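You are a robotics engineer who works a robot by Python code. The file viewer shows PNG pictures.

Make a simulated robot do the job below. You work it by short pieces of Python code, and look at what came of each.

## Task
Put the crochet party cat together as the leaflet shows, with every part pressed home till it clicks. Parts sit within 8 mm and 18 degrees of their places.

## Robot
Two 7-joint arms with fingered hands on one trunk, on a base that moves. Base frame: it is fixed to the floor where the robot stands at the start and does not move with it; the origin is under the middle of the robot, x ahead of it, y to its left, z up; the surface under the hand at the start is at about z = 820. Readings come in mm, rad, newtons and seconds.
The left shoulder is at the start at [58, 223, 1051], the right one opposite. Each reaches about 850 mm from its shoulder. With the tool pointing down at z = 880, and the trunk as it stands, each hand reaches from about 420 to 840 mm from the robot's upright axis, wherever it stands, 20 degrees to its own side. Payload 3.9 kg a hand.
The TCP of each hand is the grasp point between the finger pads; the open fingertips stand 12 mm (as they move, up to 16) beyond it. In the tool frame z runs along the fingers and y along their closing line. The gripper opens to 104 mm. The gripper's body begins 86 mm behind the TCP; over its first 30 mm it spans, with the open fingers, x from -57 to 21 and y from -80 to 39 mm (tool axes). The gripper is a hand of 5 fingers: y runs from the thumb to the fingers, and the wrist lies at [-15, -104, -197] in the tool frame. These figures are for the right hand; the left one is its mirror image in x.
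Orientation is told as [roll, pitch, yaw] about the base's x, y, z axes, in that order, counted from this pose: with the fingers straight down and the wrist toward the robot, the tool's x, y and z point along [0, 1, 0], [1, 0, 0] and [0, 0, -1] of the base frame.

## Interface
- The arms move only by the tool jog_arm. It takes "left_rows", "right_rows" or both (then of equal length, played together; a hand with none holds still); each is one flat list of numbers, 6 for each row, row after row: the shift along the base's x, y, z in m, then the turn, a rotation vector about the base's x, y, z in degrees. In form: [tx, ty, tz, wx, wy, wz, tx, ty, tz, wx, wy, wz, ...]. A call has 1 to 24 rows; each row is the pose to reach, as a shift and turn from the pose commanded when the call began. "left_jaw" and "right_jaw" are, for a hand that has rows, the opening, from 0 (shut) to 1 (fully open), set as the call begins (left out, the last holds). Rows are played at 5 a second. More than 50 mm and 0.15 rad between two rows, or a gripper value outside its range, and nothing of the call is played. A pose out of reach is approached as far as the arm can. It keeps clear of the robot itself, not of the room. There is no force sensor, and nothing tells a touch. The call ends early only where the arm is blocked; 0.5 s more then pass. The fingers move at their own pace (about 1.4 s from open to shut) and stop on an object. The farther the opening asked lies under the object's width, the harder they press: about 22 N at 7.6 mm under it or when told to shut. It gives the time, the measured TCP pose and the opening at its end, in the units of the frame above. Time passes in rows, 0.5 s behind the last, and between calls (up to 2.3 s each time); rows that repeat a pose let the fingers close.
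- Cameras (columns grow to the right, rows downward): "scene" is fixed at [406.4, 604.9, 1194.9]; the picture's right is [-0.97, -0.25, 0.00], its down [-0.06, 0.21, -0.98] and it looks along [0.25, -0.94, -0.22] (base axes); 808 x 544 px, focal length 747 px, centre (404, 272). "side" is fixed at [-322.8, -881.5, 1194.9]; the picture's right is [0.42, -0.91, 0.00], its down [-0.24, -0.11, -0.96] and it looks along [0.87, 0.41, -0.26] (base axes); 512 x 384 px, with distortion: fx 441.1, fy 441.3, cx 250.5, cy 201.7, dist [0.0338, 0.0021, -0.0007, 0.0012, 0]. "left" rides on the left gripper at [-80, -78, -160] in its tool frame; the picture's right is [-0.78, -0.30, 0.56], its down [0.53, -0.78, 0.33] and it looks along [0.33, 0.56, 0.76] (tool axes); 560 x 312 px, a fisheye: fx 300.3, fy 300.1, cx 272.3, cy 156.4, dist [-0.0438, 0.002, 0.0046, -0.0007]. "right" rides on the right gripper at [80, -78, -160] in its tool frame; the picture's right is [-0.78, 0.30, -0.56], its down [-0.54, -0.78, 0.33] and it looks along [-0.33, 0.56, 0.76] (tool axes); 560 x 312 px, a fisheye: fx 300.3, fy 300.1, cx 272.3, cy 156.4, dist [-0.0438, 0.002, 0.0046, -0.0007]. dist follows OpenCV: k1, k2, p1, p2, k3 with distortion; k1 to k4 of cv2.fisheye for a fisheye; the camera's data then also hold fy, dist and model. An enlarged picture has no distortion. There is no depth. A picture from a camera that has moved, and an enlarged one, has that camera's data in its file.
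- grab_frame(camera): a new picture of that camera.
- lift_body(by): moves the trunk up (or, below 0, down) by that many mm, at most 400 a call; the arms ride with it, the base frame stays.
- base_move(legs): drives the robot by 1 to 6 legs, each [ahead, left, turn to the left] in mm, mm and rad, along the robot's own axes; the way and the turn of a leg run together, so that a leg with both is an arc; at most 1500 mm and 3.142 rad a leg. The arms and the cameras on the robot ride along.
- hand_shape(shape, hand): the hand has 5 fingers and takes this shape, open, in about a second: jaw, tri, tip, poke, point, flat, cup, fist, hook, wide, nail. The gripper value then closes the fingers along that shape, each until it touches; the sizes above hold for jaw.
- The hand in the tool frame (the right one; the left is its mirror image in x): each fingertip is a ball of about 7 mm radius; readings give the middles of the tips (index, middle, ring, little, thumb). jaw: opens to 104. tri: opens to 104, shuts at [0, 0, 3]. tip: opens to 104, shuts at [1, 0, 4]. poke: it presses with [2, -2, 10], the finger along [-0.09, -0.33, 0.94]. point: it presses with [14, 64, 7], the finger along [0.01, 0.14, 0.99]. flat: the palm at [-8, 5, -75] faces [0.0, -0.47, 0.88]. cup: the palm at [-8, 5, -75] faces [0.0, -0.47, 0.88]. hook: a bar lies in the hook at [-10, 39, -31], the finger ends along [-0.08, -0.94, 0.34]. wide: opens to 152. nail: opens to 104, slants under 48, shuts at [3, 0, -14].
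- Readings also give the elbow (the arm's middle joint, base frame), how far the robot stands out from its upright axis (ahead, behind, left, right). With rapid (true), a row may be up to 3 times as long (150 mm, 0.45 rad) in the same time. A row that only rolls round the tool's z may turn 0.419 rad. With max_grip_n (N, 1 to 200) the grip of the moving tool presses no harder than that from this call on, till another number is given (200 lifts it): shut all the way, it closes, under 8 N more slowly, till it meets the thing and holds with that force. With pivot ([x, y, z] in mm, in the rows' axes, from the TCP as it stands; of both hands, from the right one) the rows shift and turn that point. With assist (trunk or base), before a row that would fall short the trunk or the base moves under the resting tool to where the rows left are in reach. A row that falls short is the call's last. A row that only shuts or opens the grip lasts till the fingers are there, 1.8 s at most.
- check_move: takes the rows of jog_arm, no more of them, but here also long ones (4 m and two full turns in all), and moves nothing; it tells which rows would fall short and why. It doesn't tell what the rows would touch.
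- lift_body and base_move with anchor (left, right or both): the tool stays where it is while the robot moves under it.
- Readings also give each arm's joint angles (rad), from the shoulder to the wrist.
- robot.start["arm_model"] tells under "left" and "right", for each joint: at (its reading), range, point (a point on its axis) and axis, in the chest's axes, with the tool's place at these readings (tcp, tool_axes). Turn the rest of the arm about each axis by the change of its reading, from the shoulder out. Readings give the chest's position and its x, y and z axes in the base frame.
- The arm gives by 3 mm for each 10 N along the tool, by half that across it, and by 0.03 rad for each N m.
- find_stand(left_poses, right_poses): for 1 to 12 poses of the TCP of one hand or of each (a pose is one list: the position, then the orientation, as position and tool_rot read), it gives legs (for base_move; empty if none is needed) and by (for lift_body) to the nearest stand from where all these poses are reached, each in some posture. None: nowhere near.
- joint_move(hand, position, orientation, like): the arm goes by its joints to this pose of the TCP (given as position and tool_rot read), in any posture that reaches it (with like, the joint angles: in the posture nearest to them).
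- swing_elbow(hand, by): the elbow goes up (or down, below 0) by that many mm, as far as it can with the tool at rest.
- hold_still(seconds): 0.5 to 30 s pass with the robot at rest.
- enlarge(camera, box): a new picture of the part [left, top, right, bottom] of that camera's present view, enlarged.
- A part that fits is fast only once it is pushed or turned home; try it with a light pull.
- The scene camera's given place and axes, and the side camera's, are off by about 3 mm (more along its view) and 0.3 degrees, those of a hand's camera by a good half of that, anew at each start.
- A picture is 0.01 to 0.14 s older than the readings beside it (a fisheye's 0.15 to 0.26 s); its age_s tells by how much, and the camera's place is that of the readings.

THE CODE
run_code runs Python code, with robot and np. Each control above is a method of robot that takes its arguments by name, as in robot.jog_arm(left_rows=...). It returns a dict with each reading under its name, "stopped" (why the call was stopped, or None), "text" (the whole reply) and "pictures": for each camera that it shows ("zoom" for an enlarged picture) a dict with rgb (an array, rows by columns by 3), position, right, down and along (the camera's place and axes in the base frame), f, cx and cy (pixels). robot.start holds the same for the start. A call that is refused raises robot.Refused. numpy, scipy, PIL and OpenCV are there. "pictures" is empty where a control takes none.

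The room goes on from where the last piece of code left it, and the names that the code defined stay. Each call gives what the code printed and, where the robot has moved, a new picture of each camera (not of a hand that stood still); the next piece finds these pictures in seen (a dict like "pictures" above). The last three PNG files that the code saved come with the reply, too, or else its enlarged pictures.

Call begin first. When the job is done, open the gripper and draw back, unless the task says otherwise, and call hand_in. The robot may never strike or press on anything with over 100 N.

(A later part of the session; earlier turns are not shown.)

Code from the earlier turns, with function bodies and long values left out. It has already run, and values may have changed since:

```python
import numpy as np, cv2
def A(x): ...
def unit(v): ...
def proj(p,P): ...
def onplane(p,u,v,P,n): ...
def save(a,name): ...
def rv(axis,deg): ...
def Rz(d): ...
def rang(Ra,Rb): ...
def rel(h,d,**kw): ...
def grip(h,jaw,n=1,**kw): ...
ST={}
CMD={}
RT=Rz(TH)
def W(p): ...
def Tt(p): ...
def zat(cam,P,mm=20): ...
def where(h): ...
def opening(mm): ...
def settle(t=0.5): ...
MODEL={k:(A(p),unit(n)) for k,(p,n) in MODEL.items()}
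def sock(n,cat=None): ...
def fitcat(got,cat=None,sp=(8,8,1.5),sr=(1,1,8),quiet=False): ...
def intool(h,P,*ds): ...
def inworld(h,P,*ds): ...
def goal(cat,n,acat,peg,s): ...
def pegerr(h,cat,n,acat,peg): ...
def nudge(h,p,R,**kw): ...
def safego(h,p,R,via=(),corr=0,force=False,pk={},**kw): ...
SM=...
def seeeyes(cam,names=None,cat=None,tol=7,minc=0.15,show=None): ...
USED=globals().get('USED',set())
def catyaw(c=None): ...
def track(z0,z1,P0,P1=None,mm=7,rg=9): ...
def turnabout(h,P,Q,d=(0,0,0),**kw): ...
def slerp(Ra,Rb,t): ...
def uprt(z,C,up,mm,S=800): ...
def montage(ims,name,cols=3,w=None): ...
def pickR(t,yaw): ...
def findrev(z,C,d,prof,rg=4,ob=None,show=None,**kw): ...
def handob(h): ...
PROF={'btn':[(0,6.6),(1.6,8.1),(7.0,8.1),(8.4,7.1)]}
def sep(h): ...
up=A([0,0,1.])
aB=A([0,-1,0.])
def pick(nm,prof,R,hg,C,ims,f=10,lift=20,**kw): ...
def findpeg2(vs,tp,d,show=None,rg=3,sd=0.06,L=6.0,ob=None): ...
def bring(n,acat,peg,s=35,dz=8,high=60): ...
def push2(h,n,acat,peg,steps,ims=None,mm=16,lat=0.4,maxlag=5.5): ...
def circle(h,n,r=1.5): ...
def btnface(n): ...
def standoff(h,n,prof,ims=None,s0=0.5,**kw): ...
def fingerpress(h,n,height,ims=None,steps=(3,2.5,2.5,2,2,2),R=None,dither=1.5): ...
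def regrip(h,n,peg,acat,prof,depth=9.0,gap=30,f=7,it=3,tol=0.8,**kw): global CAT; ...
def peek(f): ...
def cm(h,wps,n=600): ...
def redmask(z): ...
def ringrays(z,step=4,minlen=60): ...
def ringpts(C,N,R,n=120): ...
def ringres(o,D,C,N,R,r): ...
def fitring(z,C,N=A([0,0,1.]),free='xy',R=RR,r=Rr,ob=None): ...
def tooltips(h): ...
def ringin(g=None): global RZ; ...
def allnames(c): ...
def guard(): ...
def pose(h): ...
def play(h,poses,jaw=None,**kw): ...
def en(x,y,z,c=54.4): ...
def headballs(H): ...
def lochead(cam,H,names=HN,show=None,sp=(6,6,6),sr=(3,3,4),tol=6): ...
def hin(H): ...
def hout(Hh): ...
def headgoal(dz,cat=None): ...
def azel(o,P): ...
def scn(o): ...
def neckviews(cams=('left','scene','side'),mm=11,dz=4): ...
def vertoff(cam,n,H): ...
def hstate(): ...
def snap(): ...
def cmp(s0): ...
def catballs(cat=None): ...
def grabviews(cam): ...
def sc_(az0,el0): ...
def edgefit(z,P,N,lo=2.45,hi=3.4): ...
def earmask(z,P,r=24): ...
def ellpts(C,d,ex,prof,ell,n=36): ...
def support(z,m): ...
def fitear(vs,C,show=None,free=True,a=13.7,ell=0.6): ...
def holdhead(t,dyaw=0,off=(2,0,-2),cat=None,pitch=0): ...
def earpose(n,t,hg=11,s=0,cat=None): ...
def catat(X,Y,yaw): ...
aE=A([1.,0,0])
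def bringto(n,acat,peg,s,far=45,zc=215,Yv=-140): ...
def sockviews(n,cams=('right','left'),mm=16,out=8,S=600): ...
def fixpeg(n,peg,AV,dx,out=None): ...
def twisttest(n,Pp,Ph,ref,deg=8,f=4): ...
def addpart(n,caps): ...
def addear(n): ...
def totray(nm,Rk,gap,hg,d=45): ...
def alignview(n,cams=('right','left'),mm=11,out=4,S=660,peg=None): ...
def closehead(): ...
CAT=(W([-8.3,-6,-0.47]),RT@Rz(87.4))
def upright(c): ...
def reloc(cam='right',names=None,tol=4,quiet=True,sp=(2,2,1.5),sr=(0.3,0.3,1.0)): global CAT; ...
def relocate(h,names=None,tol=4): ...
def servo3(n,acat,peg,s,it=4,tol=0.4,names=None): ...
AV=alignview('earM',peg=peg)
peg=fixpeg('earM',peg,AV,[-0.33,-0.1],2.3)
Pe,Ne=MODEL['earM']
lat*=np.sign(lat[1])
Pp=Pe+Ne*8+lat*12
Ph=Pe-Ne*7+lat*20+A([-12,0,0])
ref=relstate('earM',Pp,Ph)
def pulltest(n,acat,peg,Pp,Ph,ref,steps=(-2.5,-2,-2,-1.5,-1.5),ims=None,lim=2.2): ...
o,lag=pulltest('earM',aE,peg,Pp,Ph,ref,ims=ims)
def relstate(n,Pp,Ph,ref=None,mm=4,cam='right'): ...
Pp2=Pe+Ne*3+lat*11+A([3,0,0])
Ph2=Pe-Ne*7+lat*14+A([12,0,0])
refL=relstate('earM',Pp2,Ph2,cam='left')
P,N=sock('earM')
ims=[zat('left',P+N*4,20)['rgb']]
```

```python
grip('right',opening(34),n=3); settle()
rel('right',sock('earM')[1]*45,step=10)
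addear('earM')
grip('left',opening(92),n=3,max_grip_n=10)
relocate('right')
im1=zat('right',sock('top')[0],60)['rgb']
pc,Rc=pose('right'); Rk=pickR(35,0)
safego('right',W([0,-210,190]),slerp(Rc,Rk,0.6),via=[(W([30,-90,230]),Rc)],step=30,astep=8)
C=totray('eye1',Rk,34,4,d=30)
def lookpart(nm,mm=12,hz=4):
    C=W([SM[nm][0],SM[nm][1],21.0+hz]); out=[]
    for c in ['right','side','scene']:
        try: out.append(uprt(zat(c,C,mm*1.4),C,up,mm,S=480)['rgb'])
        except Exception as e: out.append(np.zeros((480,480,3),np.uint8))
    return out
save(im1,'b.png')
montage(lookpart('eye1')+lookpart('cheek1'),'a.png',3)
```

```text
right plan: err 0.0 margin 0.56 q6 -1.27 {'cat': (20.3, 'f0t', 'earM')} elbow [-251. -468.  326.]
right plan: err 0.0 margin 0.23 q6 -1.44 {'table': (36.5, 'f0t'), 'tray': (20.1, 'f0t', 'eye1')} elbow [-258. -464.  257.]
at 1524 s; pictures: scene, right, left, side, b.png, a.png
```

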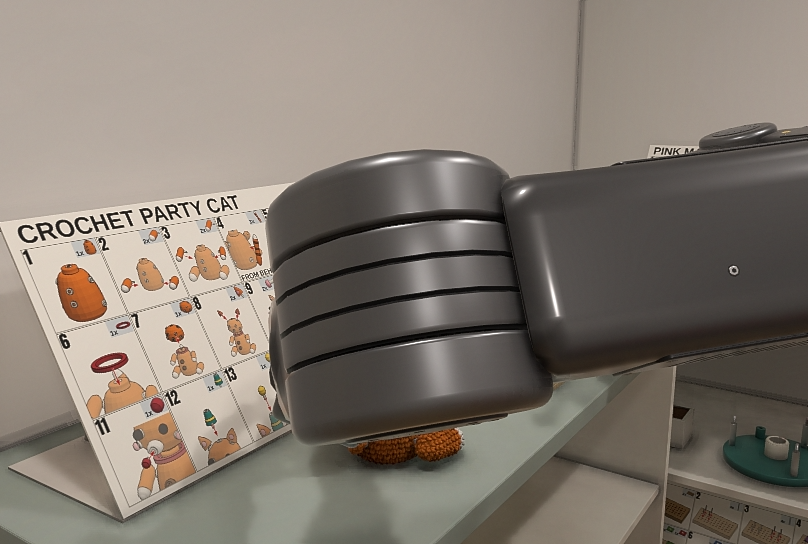

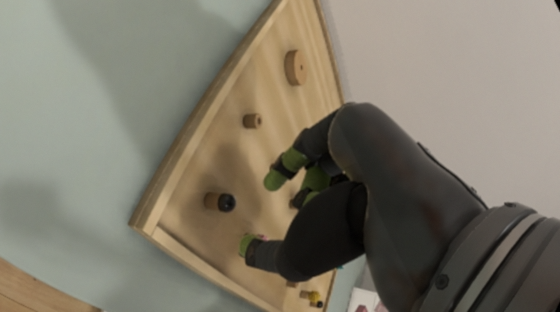

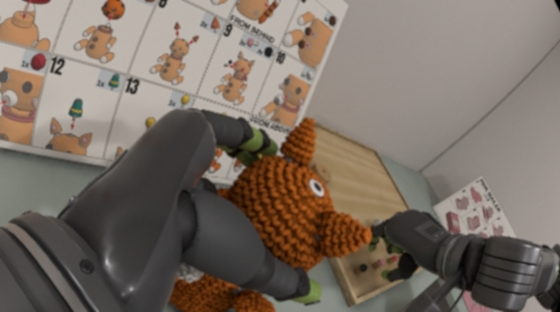

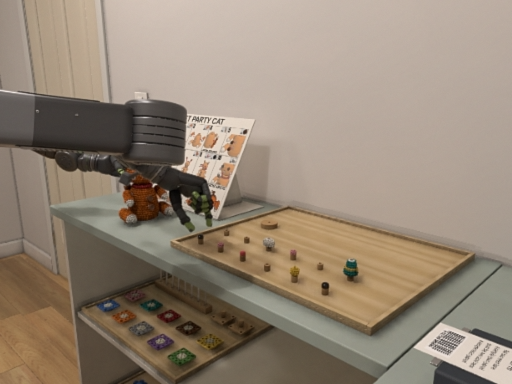

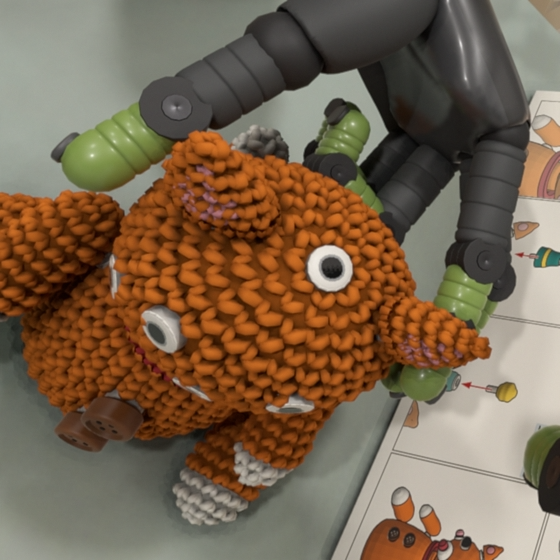

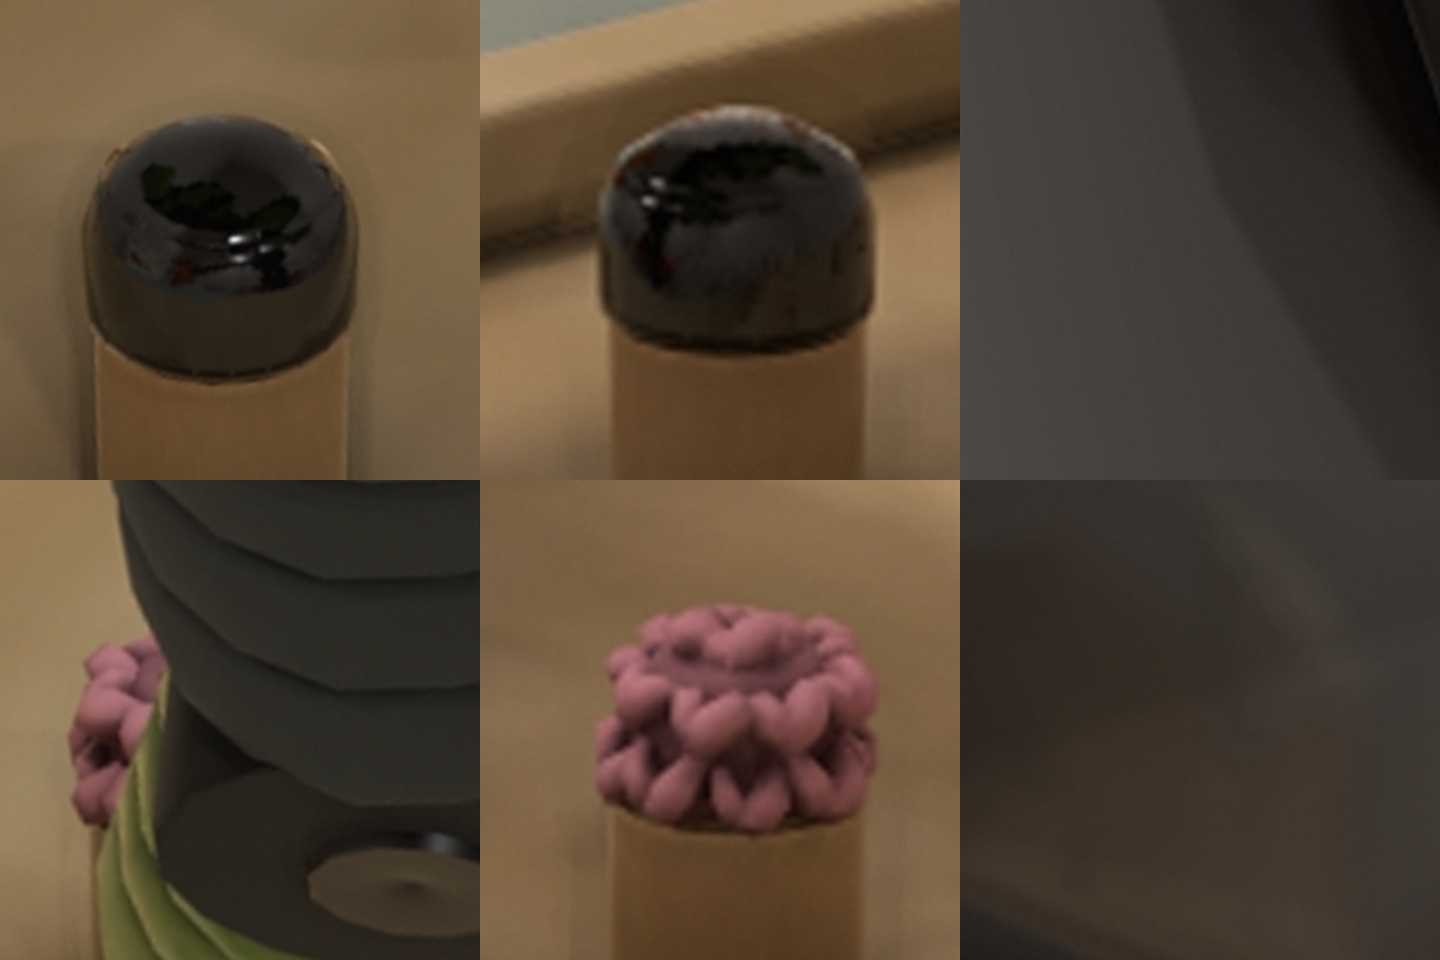

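```python
PROF['eye']=[(0,6.2),(0.6,6.85),(5.3,6.85),(7.5,6.2),(9.2,4.5),(10.4,2.0),(10.7,0.3)]
PROF['cheek']=[(0,6.3),(1,6.9),(5,6.9),(8,5.5),(9,2.5)]
PROF['holder']=[(-12.7,6.35),(-0.5,6.35),(0,5.9)]
ims=[]
part=pick('eye1',PROF['eye'],Rk,4.5,C,ims,f=9,lift=18)
print(part)
p,R=pose('right'); Pp=p+R@part[0]
z=zat('side',Pp,16); o=findrev(z,Pp,up,PROF['eye'],rg=4,ob=handob('right'),show=ims); print(o)
montage(ims[-4:]+[zat('right',Pp-[0,0,6],20)['rgb'],zat('side',Pp-[0,0,8],18)['rgb']],'a.png',3)
```

```text
right plan: err 0.0 margin 0.30 q6 -1.70 {'table': (9.9, 'f0t')} elbow [-261. -459.  239.]
  part moved [1.3 0.3 0.6] grown -0.30
  part moved [ 1.   0.6 -0.2] grown -0.24
  off in tool [ 0.  -0.1  1.1]
  part moved [ 0.6  0.4 -0.2] grown -0.24
  off in tool [-0.1 -0.4 -0.5]
  part moved [-0.1 -0.1 -0. ] grown -0.32
sep 23.8 23.8
slip mm [0.12 0.28]
(array([ 2.4 , -0.77,  6.86]), array([ 0.57, -0.  ,  0.82]), array([ 0.,  1., -0.]))
(array([261.71, 192.58]), np.float64(-0.5769228303157742))
at 1533 s; pictures: scene, right, side, a.png
```

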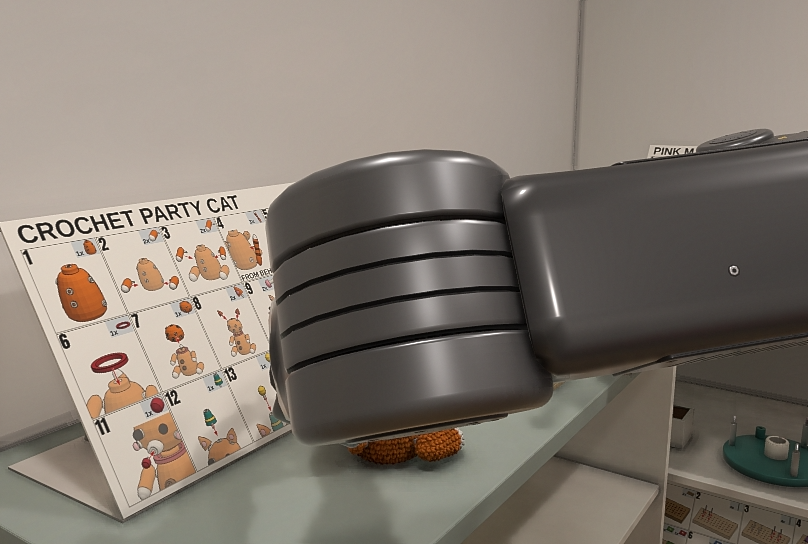

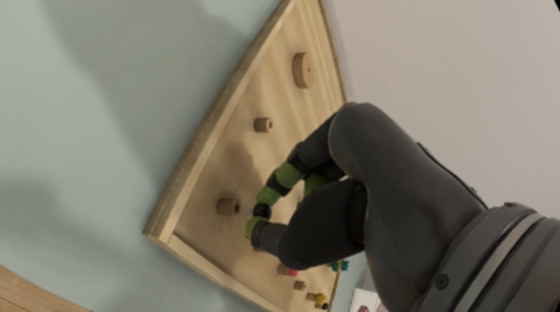

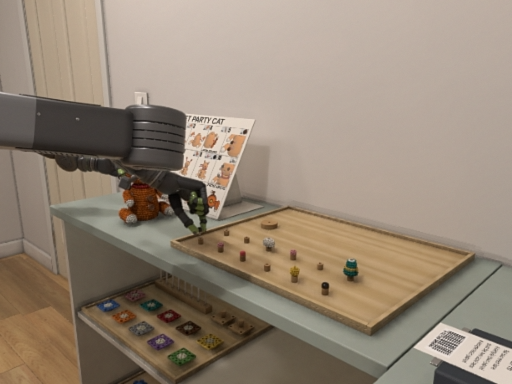

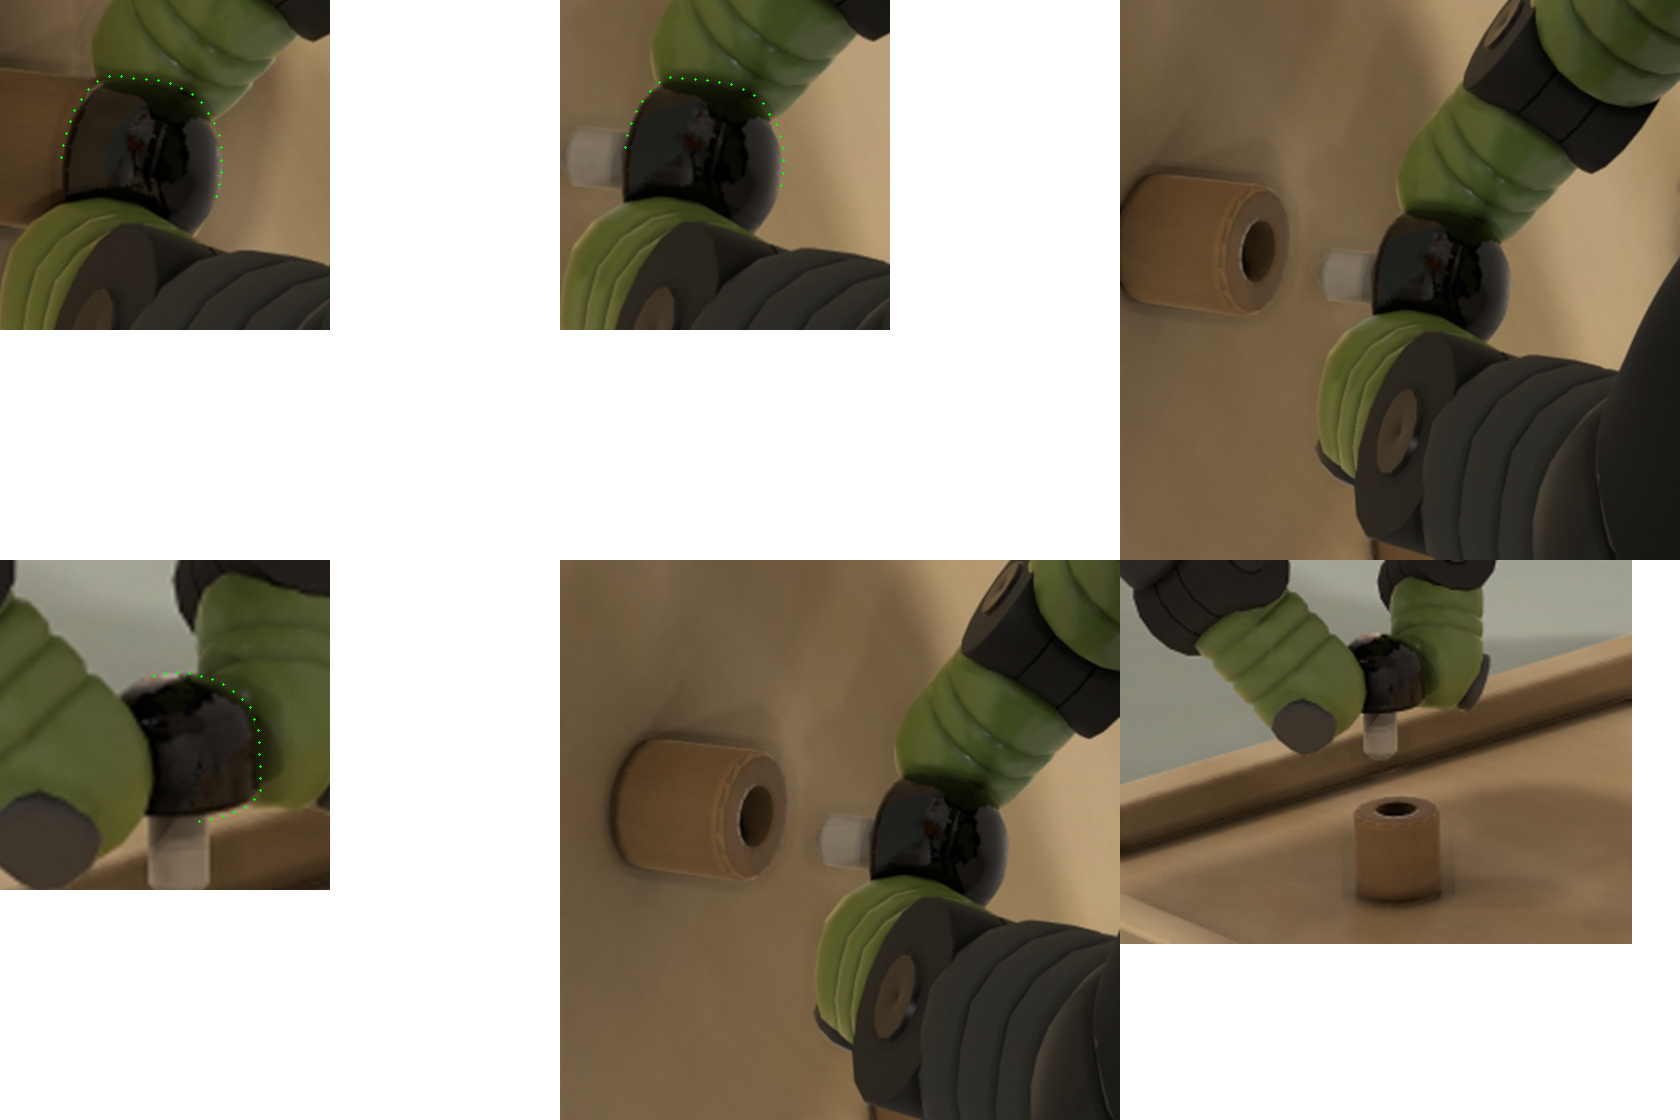

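```python
def labimg(z,s=1.0):
    L=cv2.cvtColor(np.ascontiguousarray(z['rgb']),cv2.COLOR_RGB2LAB).astype(np.float32); L[...,1:]*=2.0
    return cv2.GaussianBlur(L,(0,0),s)
def findpeg3(z,tip,d,L=4.5,rg=3.0,show=None):
    """d = direction the peg points; returns pixel of the tip's centre"""
    o=A(z['position']); v=unit(tip-o); sc=z['f']/np.linalg.norm(tip-o); s_=unit(np.cross(d,v)); w=unit(np.cross(v,s_)); w*=np.sign(w@d)
    uv0=proj(z,tip); S_=unit(proj(z,tip+s_)-uv0); W_=unit(proj(z,tip+w)-uv0)
    pts=[];nrm=[]
    for h_ in np.linspace(1.4,L,9):
        for sg in (-1,1): pts.append(proj(z,tip-d*h_+s_*sg*2.48)); nrm.append(S_*sg)
    e1=s_; e2=np.cross(d,s_); t=np.linspace(0,2*np.pi,60,endpoint=False)
    Q=proj(z,np.vstack([tip-d*h_+r*(np.cos(t)[:,None]*e1+np.sin(t)[:,None]*e2) for h_,r in [(0,1.58),(1.3,2.48)]]))
    hull=cv2.convexHull(Q.astype(np.float32))[:,0]; c0=Q.mean(0); dense=[]
    for a_,b_ in zip(hull,np.roll(hull,-1,0)):
        n_=unit(A([b_[1]-a_[1],a_[0]-b_[0]],float) if False else np.array([b_[1]-a_[1],a_[0]-b_[0]],float)); n_*=np.sign(n_@(a_-c0))
        if n_@W_>0.35:
            k=max(1,int(np.linalg.norm(b_-a_)/sc/0.1)); dense+=[(a_+(b_-a_)*(i+.5)/k,n_) for i in range(k)]
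    dense.sort(key=lambda x:x[0]@S_)
    for q,n_ in dense[::max(1,len(dense)//14)]: pts.append(q); nrm.append(n_)
    pts=np.array(pts,float); nrm=np.array(nrm)
    I=labimg(z,max(0.8,sc*0.06)); gy,gx=np.gradient(I,axis=(0,1))
    def score(sh):
        P=pts[None]+sh[:,None]; X,Y=P[...,0].astype(np.float32),P[...,1].astype(np.float32)
        g=cv2.remap(gx,X,Y,cv2.INTER_LINEAR)*nrm[None,:,0,None]+cv2.remap(gy,X,Y,cv2.INTER_LINEAR)*nrm[None,:,1,None]
        return np.sqrt(np.minimum(np.linalg.norm(g,axis=2)*sc,150)).mean(1)
    g_=np.arange(-rg,rg+.01,0.1)*sc; sh=np.stack(np.meshgrid(g_,g_),-1).reshape(-1,2); sco=score(sh)*np.exp(-0.02*(sh**2).sum(1)/sc**2/rg)
    b=sh[sco.argmax()]; g_=np.arange(-.15,.151,0.025)*sc; sh=b+np.stack(np.meshgrid(g_,g_),-1).reshape(-1,2); sco=score(sh); b=sh[sco.argmax()]
    if show is not None:
        k=330/(14*sc); M=np.array([[k,0,165-k*(uv0+b)[0]],[0,k,165-k*(uv0+b)[1]]]); im=cv2.warpAffine(z['rgb'],M,(330,330),flags=cv2.INTER_CUBIC)
        for q in pts+b: q=M@np.r_[q,1]; cv2.circle(im,(int(round(q[0])),int(round(q[1]))),1,(0,255,0),-1)
        show.append(im)
    return uv0+b,float(sco.max())
def stereo(nm,peg,ims=None,L=4.5):
    Ch=W([SM[nm][0],SM[nm][1],21.0]); tp,d,a=inworld('right',*peg); obs_=[]; shifts=[]
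    for cam in ['right','side']:
        z=zat(cam,Ch-[0,0,5],14); uv,gr=findrev(z,Ch,up,PROF['holder'],rg=4,ob=handob('right'),show=ims)
        o=A(z['position']); sh=onplane(z,uv[0],uv[1],Ch,unit(Ch-o))-Ch
        zp=zat(cam,tp+sh,10); uvp,sco=findpeg3(zp,tp+sh,d,L=L,show=ims)
        Q=onplane(zp,uvp[0],uvp[1],tp+sh,unit(tp+sh-o))
        obs_.append((o-sh,unit(Q-o))); shifts.append(sh); print(cam,'holder shift',(RT.T@sh).round(1),'grown %.2f'%gr,'peg score %.1f'%sco)
    M=sum(np.eye(3)-np.outer(v,v) for o,v in obs_); X=np.linalg.solve(M,sum((np.eye(3)-np.outer(v,v))@o for o,v in obs_))
    miss=[np.linalg.norm(np.cross(X-o,v)) for o,v in obs_]
    o,v=obs_[0]; X=o+v*((X-o)@v)+shifts[0]
    new=intool('right',X,d,a); print('peg tip in tool',new[0].round(2),'was',A(peg[0]).round(2),'miss',np.round(miss,2)); return new
peg0=(part[0]+part[1]*9,part[1],part[2]); ims=[]
peg=stereo('eye1',peg0,ims); montage(ims,'a.png',4)
```

```text
right holder shift [ 0.6  0.5 -0.3] grown 0.02 peg score 5.6
side holder shift [ 0.8 -0.4  0.4] grown -0.12 peg score 8.7
peg tip in tool [ 6.29 -0.95 14.22] was [ 7.55 -0.78 14.24] miss [0.38 0.38]
at 1533 s; pictures: a.png
```

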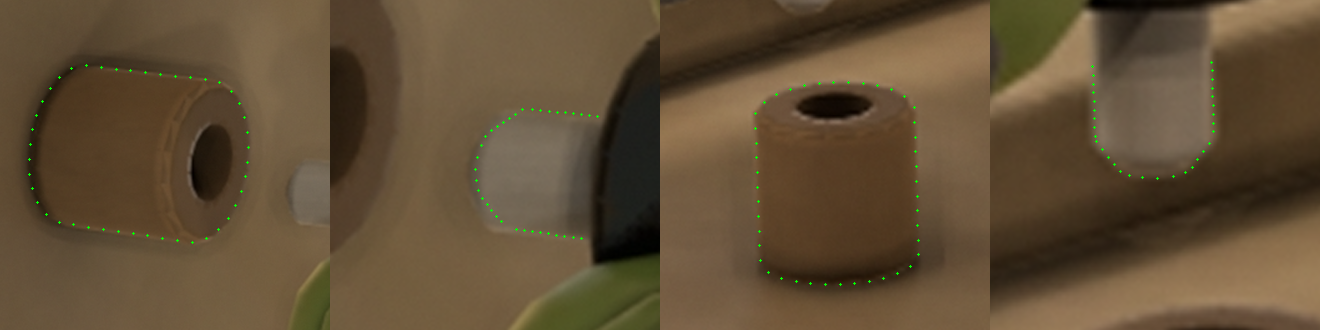

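```python
def closehead(off=(8,0,-2),f=18,t=78):
    g=seeeyes('left',['top'],tol=7,minc=0.2); cL=fitcat(g,cat=CAT,sp=(2,2,1),sr=(0.3,0.3,0.5),quiet=True) if g else CAT
    pL,RL=holdhead(t,off=off,cat=cL); e=pL-pose('left')[0]; print('left off',(RT.T@e).round(1))
    if np.linalg.norm(e)>1.5 and np.linalg.norm(e)<16: rel('left',e,step=4)
    grip('left',opening(82),n=2,max_grip_n=5); grip('left',0,n=4,max_grip_n=5); settle(); grip('left',0,n=2,max_grip_n=f); settle()
    print('gap',ST['left_finger_gap'])
bringto('eyeP',aB,peg,15,zc=150,Yv=-170)
where('right')
closehead()
print(reloc('right',quiet=False,tol=6))
ims=[]
def ownpeg(peg,ims=None,L=4.5,rg=2.0):
    tp,d,a=inworld('right',*peg); z=zat('right',tp,10); uv,sco=findpeg3(z,tp,d,L=L,rg=rg,show=ims)
    Q=onplane(z,uv[0],uv[1],tp,unit(tp-A(z['position']))); new=intool('right',Q,d,a); print('own view: tip moved',(new[0]-peg[0]).round(2),'score %.1f'%sco); return new
peg2=ownpeg(peg,ims)
pegerr('right',CAT,'eyeP',aB,peg2)
montage(ims+[zat('right',sock('eyeP')[0],35)['rgb']],'a.png',2)
```

```text
right plan: err 0.0 margin 0.22 q6 -1.40 {'cat': (21.4, 'tht', 'head')} elbow [-332. -361.   78.]
right T [-38.3 -59.6 147.2] gap 7.3 cmd err [ 1.2 -0.3  0.4] 0.3 elbow [-268. -446.  208.] q [1.161, 0.545, -1.285, 2.061, 0.286, -1.306, 2.21]
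left off [ 1.7  6.2 -1.1]
gap 79.9
cat by ['right'] ['top', 'eyeP', 'chP'] T [-6.7  -2.94 -0.21] rpy [ 0.35 -0.2  87.55] res 0.09 sd [0.4 0.5 0.3 0.3 0.3 0.3]
3
own view: tip moved [ 0.65 -0.39  0.45] score 12.2
  tip: out 13.88, across 0.98 -0.45; tilt 0.4 roll 0.4
at 1544 s; pictures: scene, right, left, side, a.png
```

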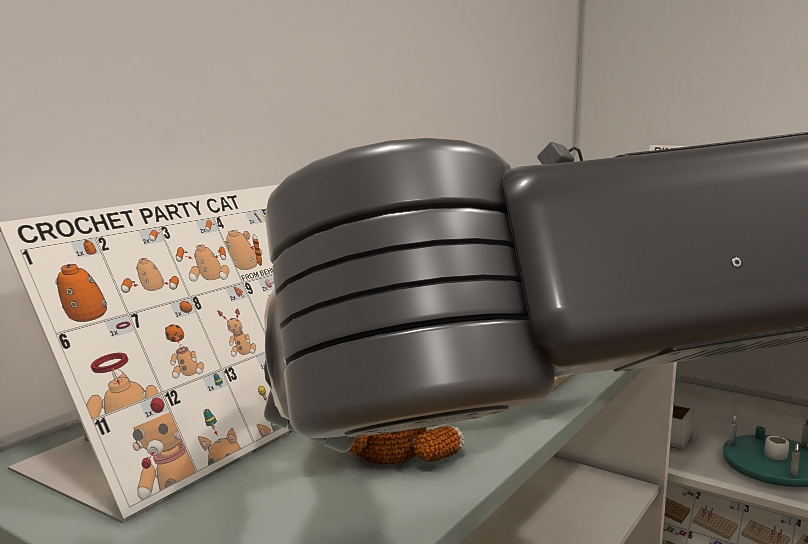

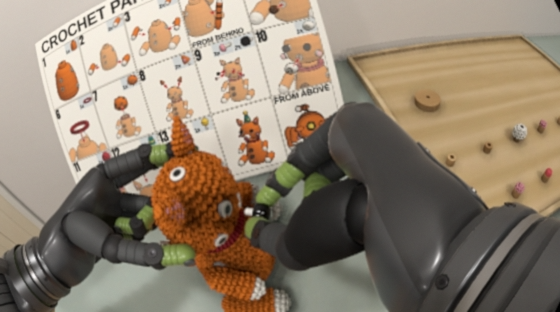

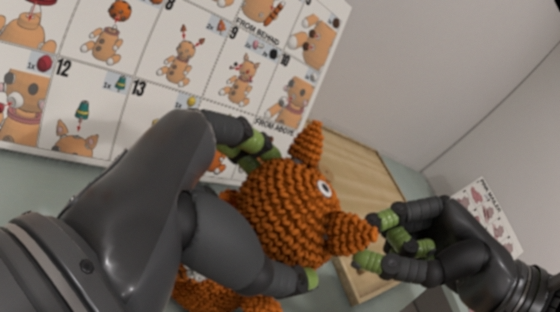

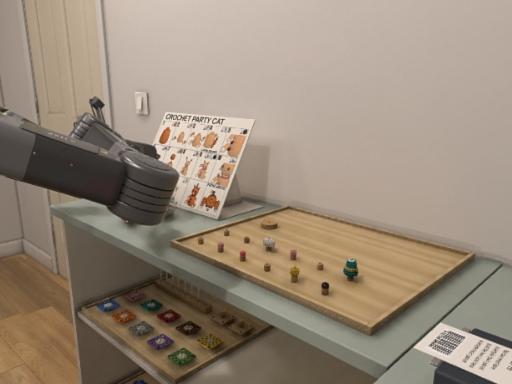

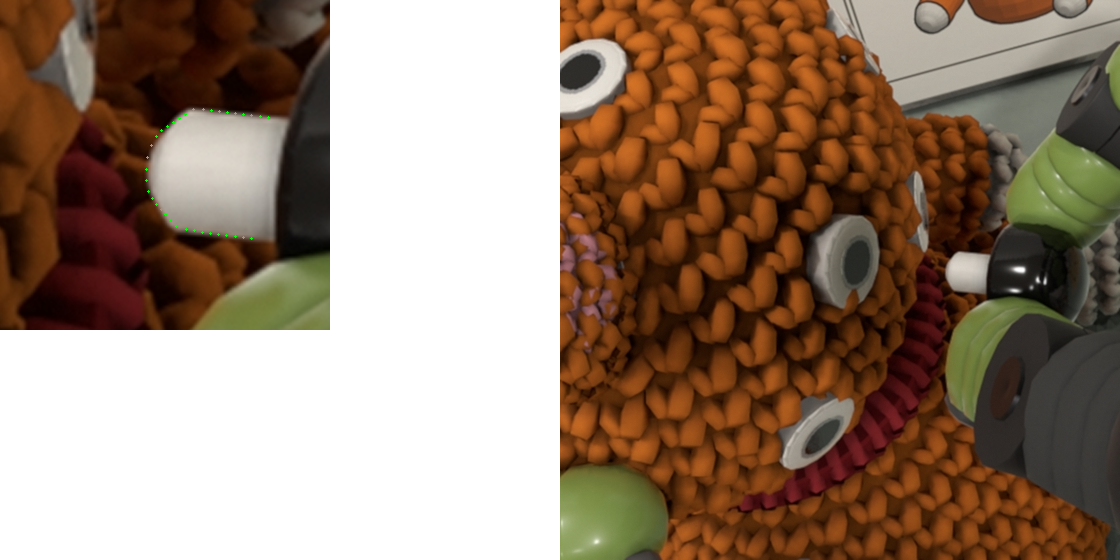

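```python
peg=peg2
servo3('eyeP',aB,peg,3.5)
AV=alignview('eyeP',peg=peg); montage([a[0] for a in AV],'a.png',2)
```

```text
tip: out 13.94, across 0.88 -0.36; tilt 0.4 roll 0.6
  tip: out 4.20, across -0.54 0.37; tilt 0.6 roll 0.4
  tip: out 4.05, across -0.46 0.41; tilt 0.7 roll 0.2
  tip: out 4.04, across 0.56 -0.96; tilt 1.0 roll -0.1
  tip: out 4.19, across -0.66 -0.07; tilt 1.0 roll -0.3
right right in cat [ 0.32  0.83 -0.46] view off-axis 59 px/mm 30.0
left tied by ['top']
left right in cat [ 0.21  0.65 -0.73] view off-axis 126 px/mm 30.0
at 1548 s; pictures: scene, right, side, a.png
```

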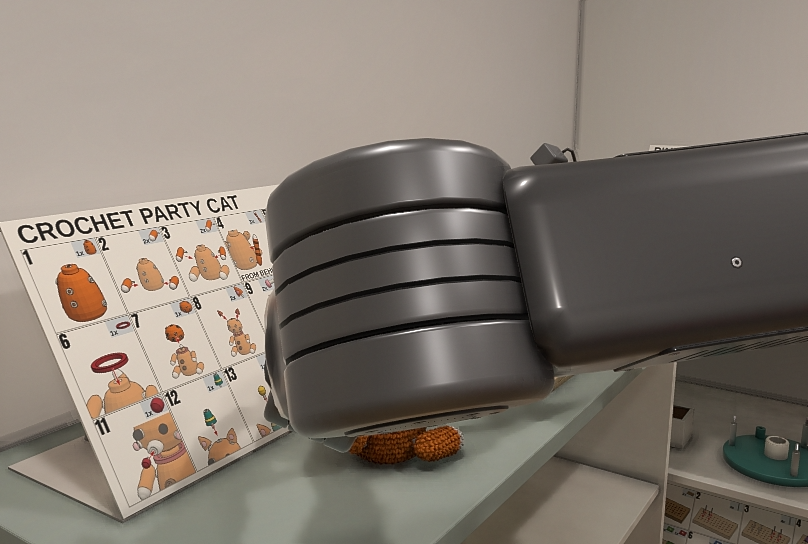

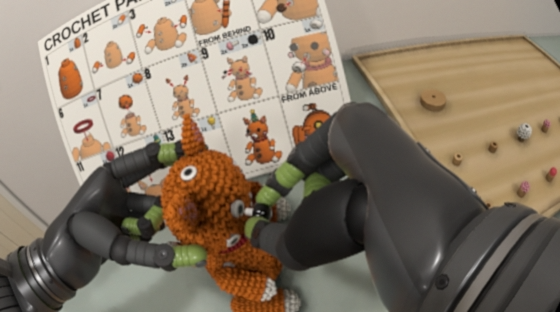

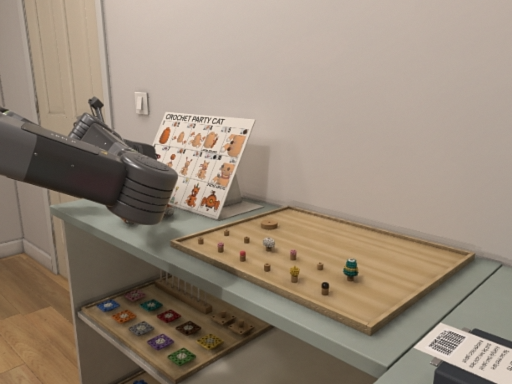

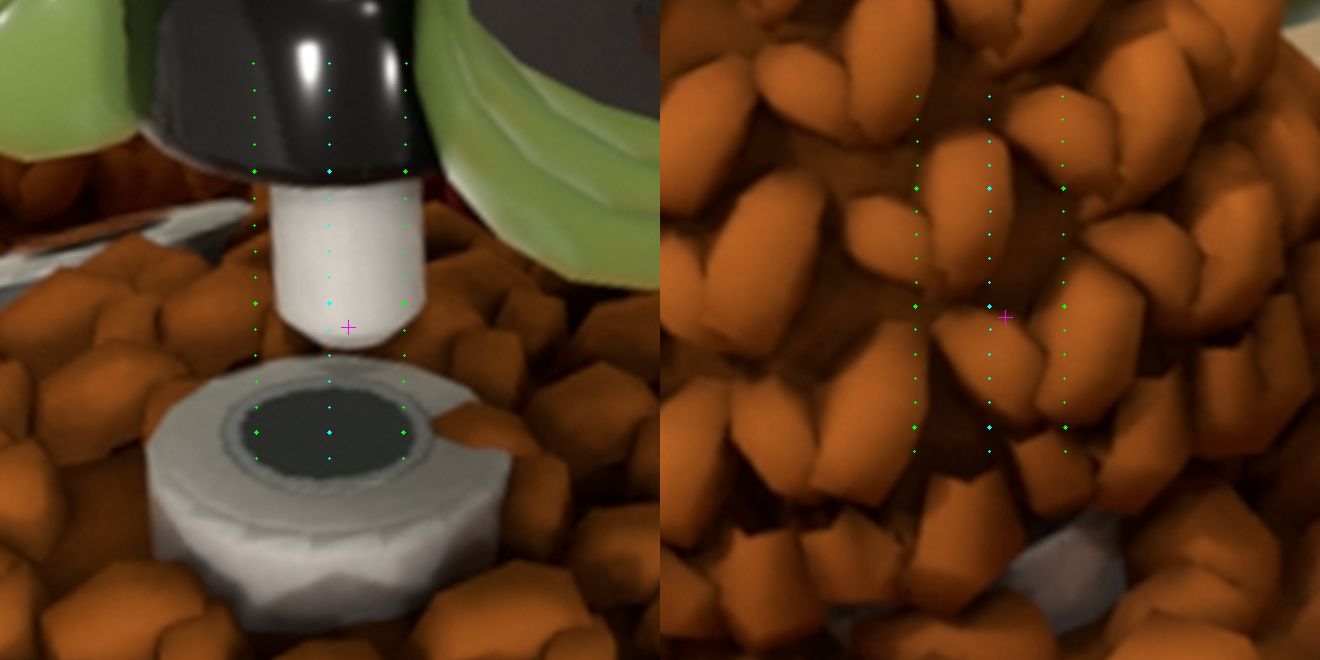

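```python
def push3(n,acat,peg,steps,ims=None,maxlag=4.3,gain=0.6,names=None):
    for s_ in steps:
        P,N=sock(n); tp,d,a=inworld('right',*peg); e=P-tp; o=-(e@N); l=e-(e@N)*N
        if np.linalg.norm(l)>1.5: l*=1.5/np.linalg.norm(l)
        g=gain if o>-2 else 0.3
        rel('right',-N*s_+l*g,step=2.5); settle()
        k=reloc('right',names); lag=(pose('right')[0]-CMD['right'][0])@N
        print('step %.1f lag %.1f sep %.1f eyes %d cat %s %.1f'%(s_,lag,sep('right'),k,Tt(CAT[0]).round(1),catyaw()),end=''); pegerr('right',CAT,n,acat,peg)
        if ims is not None: ims.append(cv2.resize(zat('right',sock(n)[0]+N*3,14)['rgb'],(380,380)))
        if lag>maxlag: break
        tp=inworld('right',*peg)[0]; o2=(tp-sock(n)[0])@N
        if s_>=2 and o2>-1.5 and o-o2<0.4*s_ and lag>2: print('STUCK at the mouth'); return False
    return True
USED.add('eyeP'); ims=[]
ok=push3('eyeP',aB,peg,[2.5,2.5,3,3,2,2,2,2,1.5],ims)
montage(ims,'a.png',5)
```

```text
step 2.5 lag -0.7 sep 23.8 eyes 2 cat [-4.7 -3.7 -0.9] 87.3  tip: out 0.37, across 0.32 -0.04; tilt 0.8 roll -0.3
step 2.5 lag -0.4 sep 21.4 eyes 2 cat [-5.2 -3.9 -0.3] 87.3  tip: out -2.26, across 0.07 -0.08; tilt 0.7 roll -0.3
step 3.0 lag 0.3 sep 23.2 eyes 2 cat [-5.7 -3.9  0.2] 87.5  tip: out -4.74, across -0.14 0.11; tilt 0.6 roll -0.4
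step 3.0 lag 0.9 sep 23.2 eyes 2 cat [-4.1 -3.4 -0.4] 87.4  tip: out -6.04, across 0.01 -0.10; tilt 0.7 roll -0.3
step 2.0 lag 1.4 sep 23.2 eyes 2 cat [-3.4 -2.3  0.5] 88.1  tip: out -6.14, across -0.11 -0.04; tilt 0.5 roll -0.3
step 2.0 lag 2.2 sep 22.9 eyes 2 cat [-4.1 -1.2  0.9] 88.9  tip: out -6.58, across 0.40 -0.55; tilt 1.2 roll -0.5
step 2.0 lag 2.2 sep 22.5 eyes 2 cat [-3.8  0.5  2. ] 89.3  tip: out -6.84, across 0.85 -0.76; tilt 1.7 roll -0.6
step 2.0 lag 2.5 sep 22.5 eyes 2 cat [-2.3  1.5  3. ] 89.7  tip: out -6.95, across 0.95 -0.77; tilt 2.3 roll -0.6
step 1.5 lag 2.9 sep 22.5 eyes 2 cat [-1.3  2.   1.5] 90.0  tip: out -6.99, across 0.86 -0.75; tilt 2.7 roll -0.6
at 1558 s; pictures: scene, right, left, side, a.png
```

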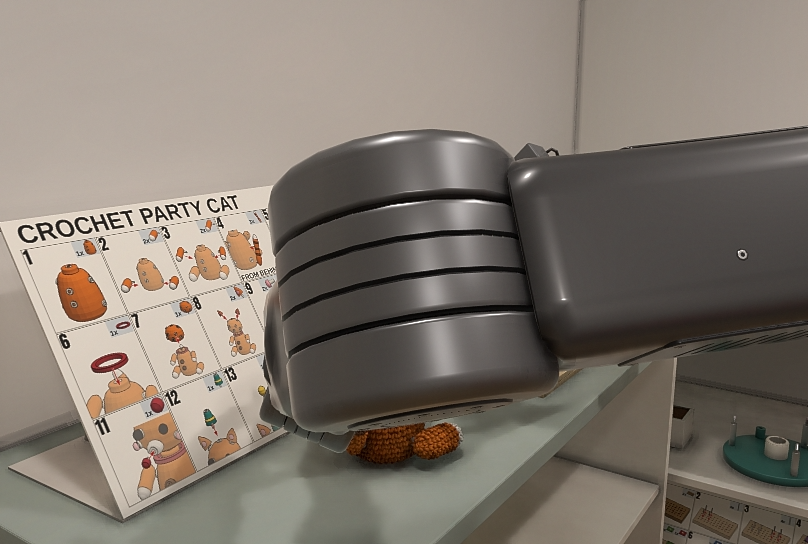

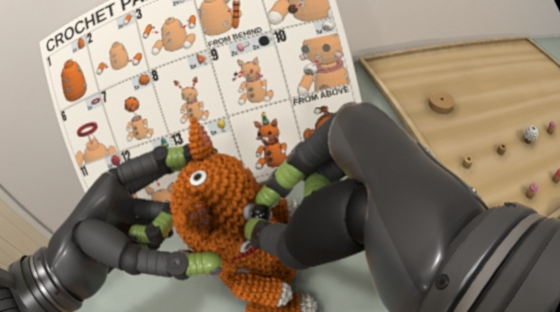

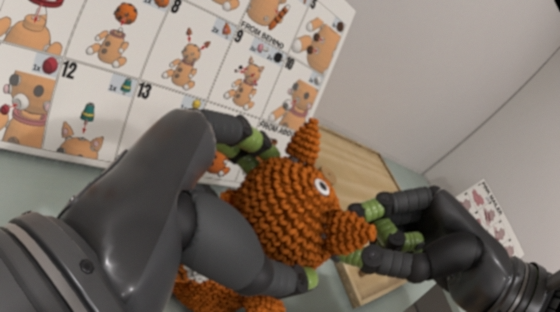

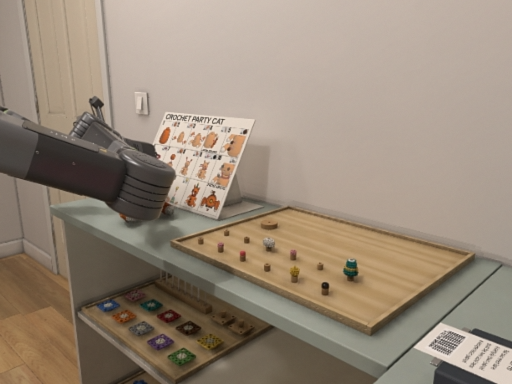

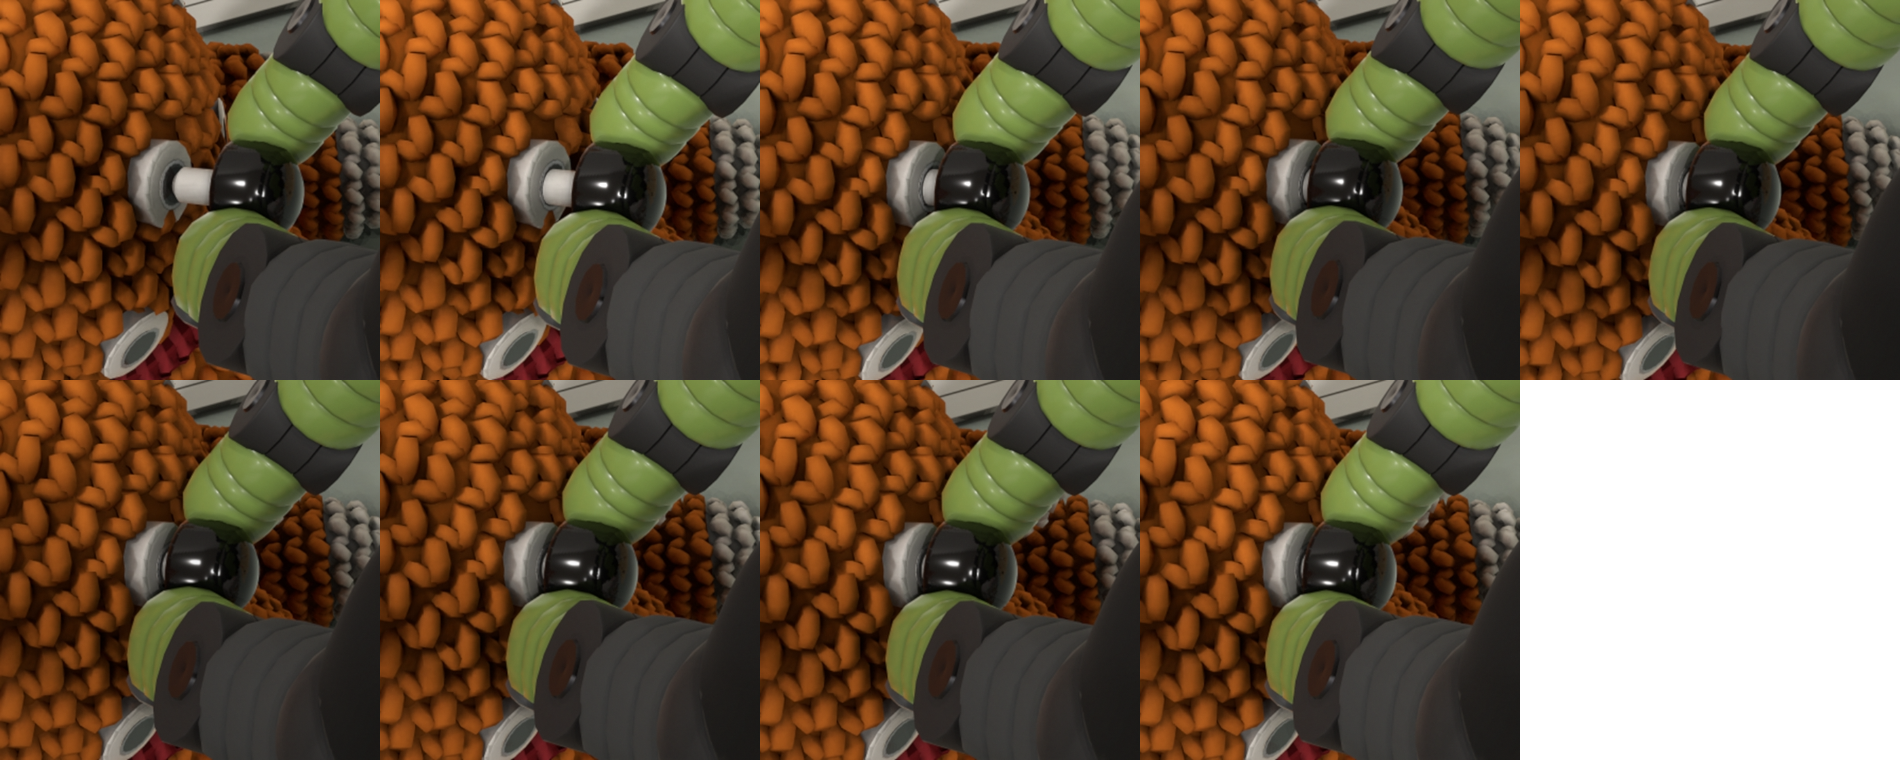

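```python
N=sock('eyeP')[1]
rel('right',N*5,step=2.5); settle()
grip('right',opening(26),n=3); settle()
rel('right',N*18,step=5); settle()
grip('left',opening(90),n=3,max_grip_n=10); settle()
CAT=(W([Tt(CAT[0])[0],Tt(CAT[0])[1],-0.3]),RT@Rz(catyaw()))
print(reloc('right',quiet=False,tol=7,sp=(4,4,1.5),sr=(0.3,0.3,2)))
closehead(off=(8,0,2),f=22)
print(reloc('right',quiet=False,tol=6))
ims=[]
so=standoff('right','eyeP',PROF['eye'],ims,s0=2)
montage(ims+[zat('right',sock('eyeP')[0],20)['rgb']],'a.png',2)
```

```text
cat by ['right'] ['top', 'chP'] T [-5.89 -3.06  0.07] rpy [ 0.03 -0.1  86.72] res 0.01 sd [0.4 0.6 0.4 0.3 0.3 0.4]
REJECTED fit
0
left off [0.  2.8 5. ]
gap 77.1
cat by ['right'] ['top'] T [-4.01 -2.29 -2.96] rpy [-0.1  -0.17 89.98] res 0.01 sd [1.6 0.6 1.5 0.3 0.3 1. ]
1
  stand-off 2.12, sideways 0.12
at 1572 s; pictures: scene, right, left, side, a.png
```

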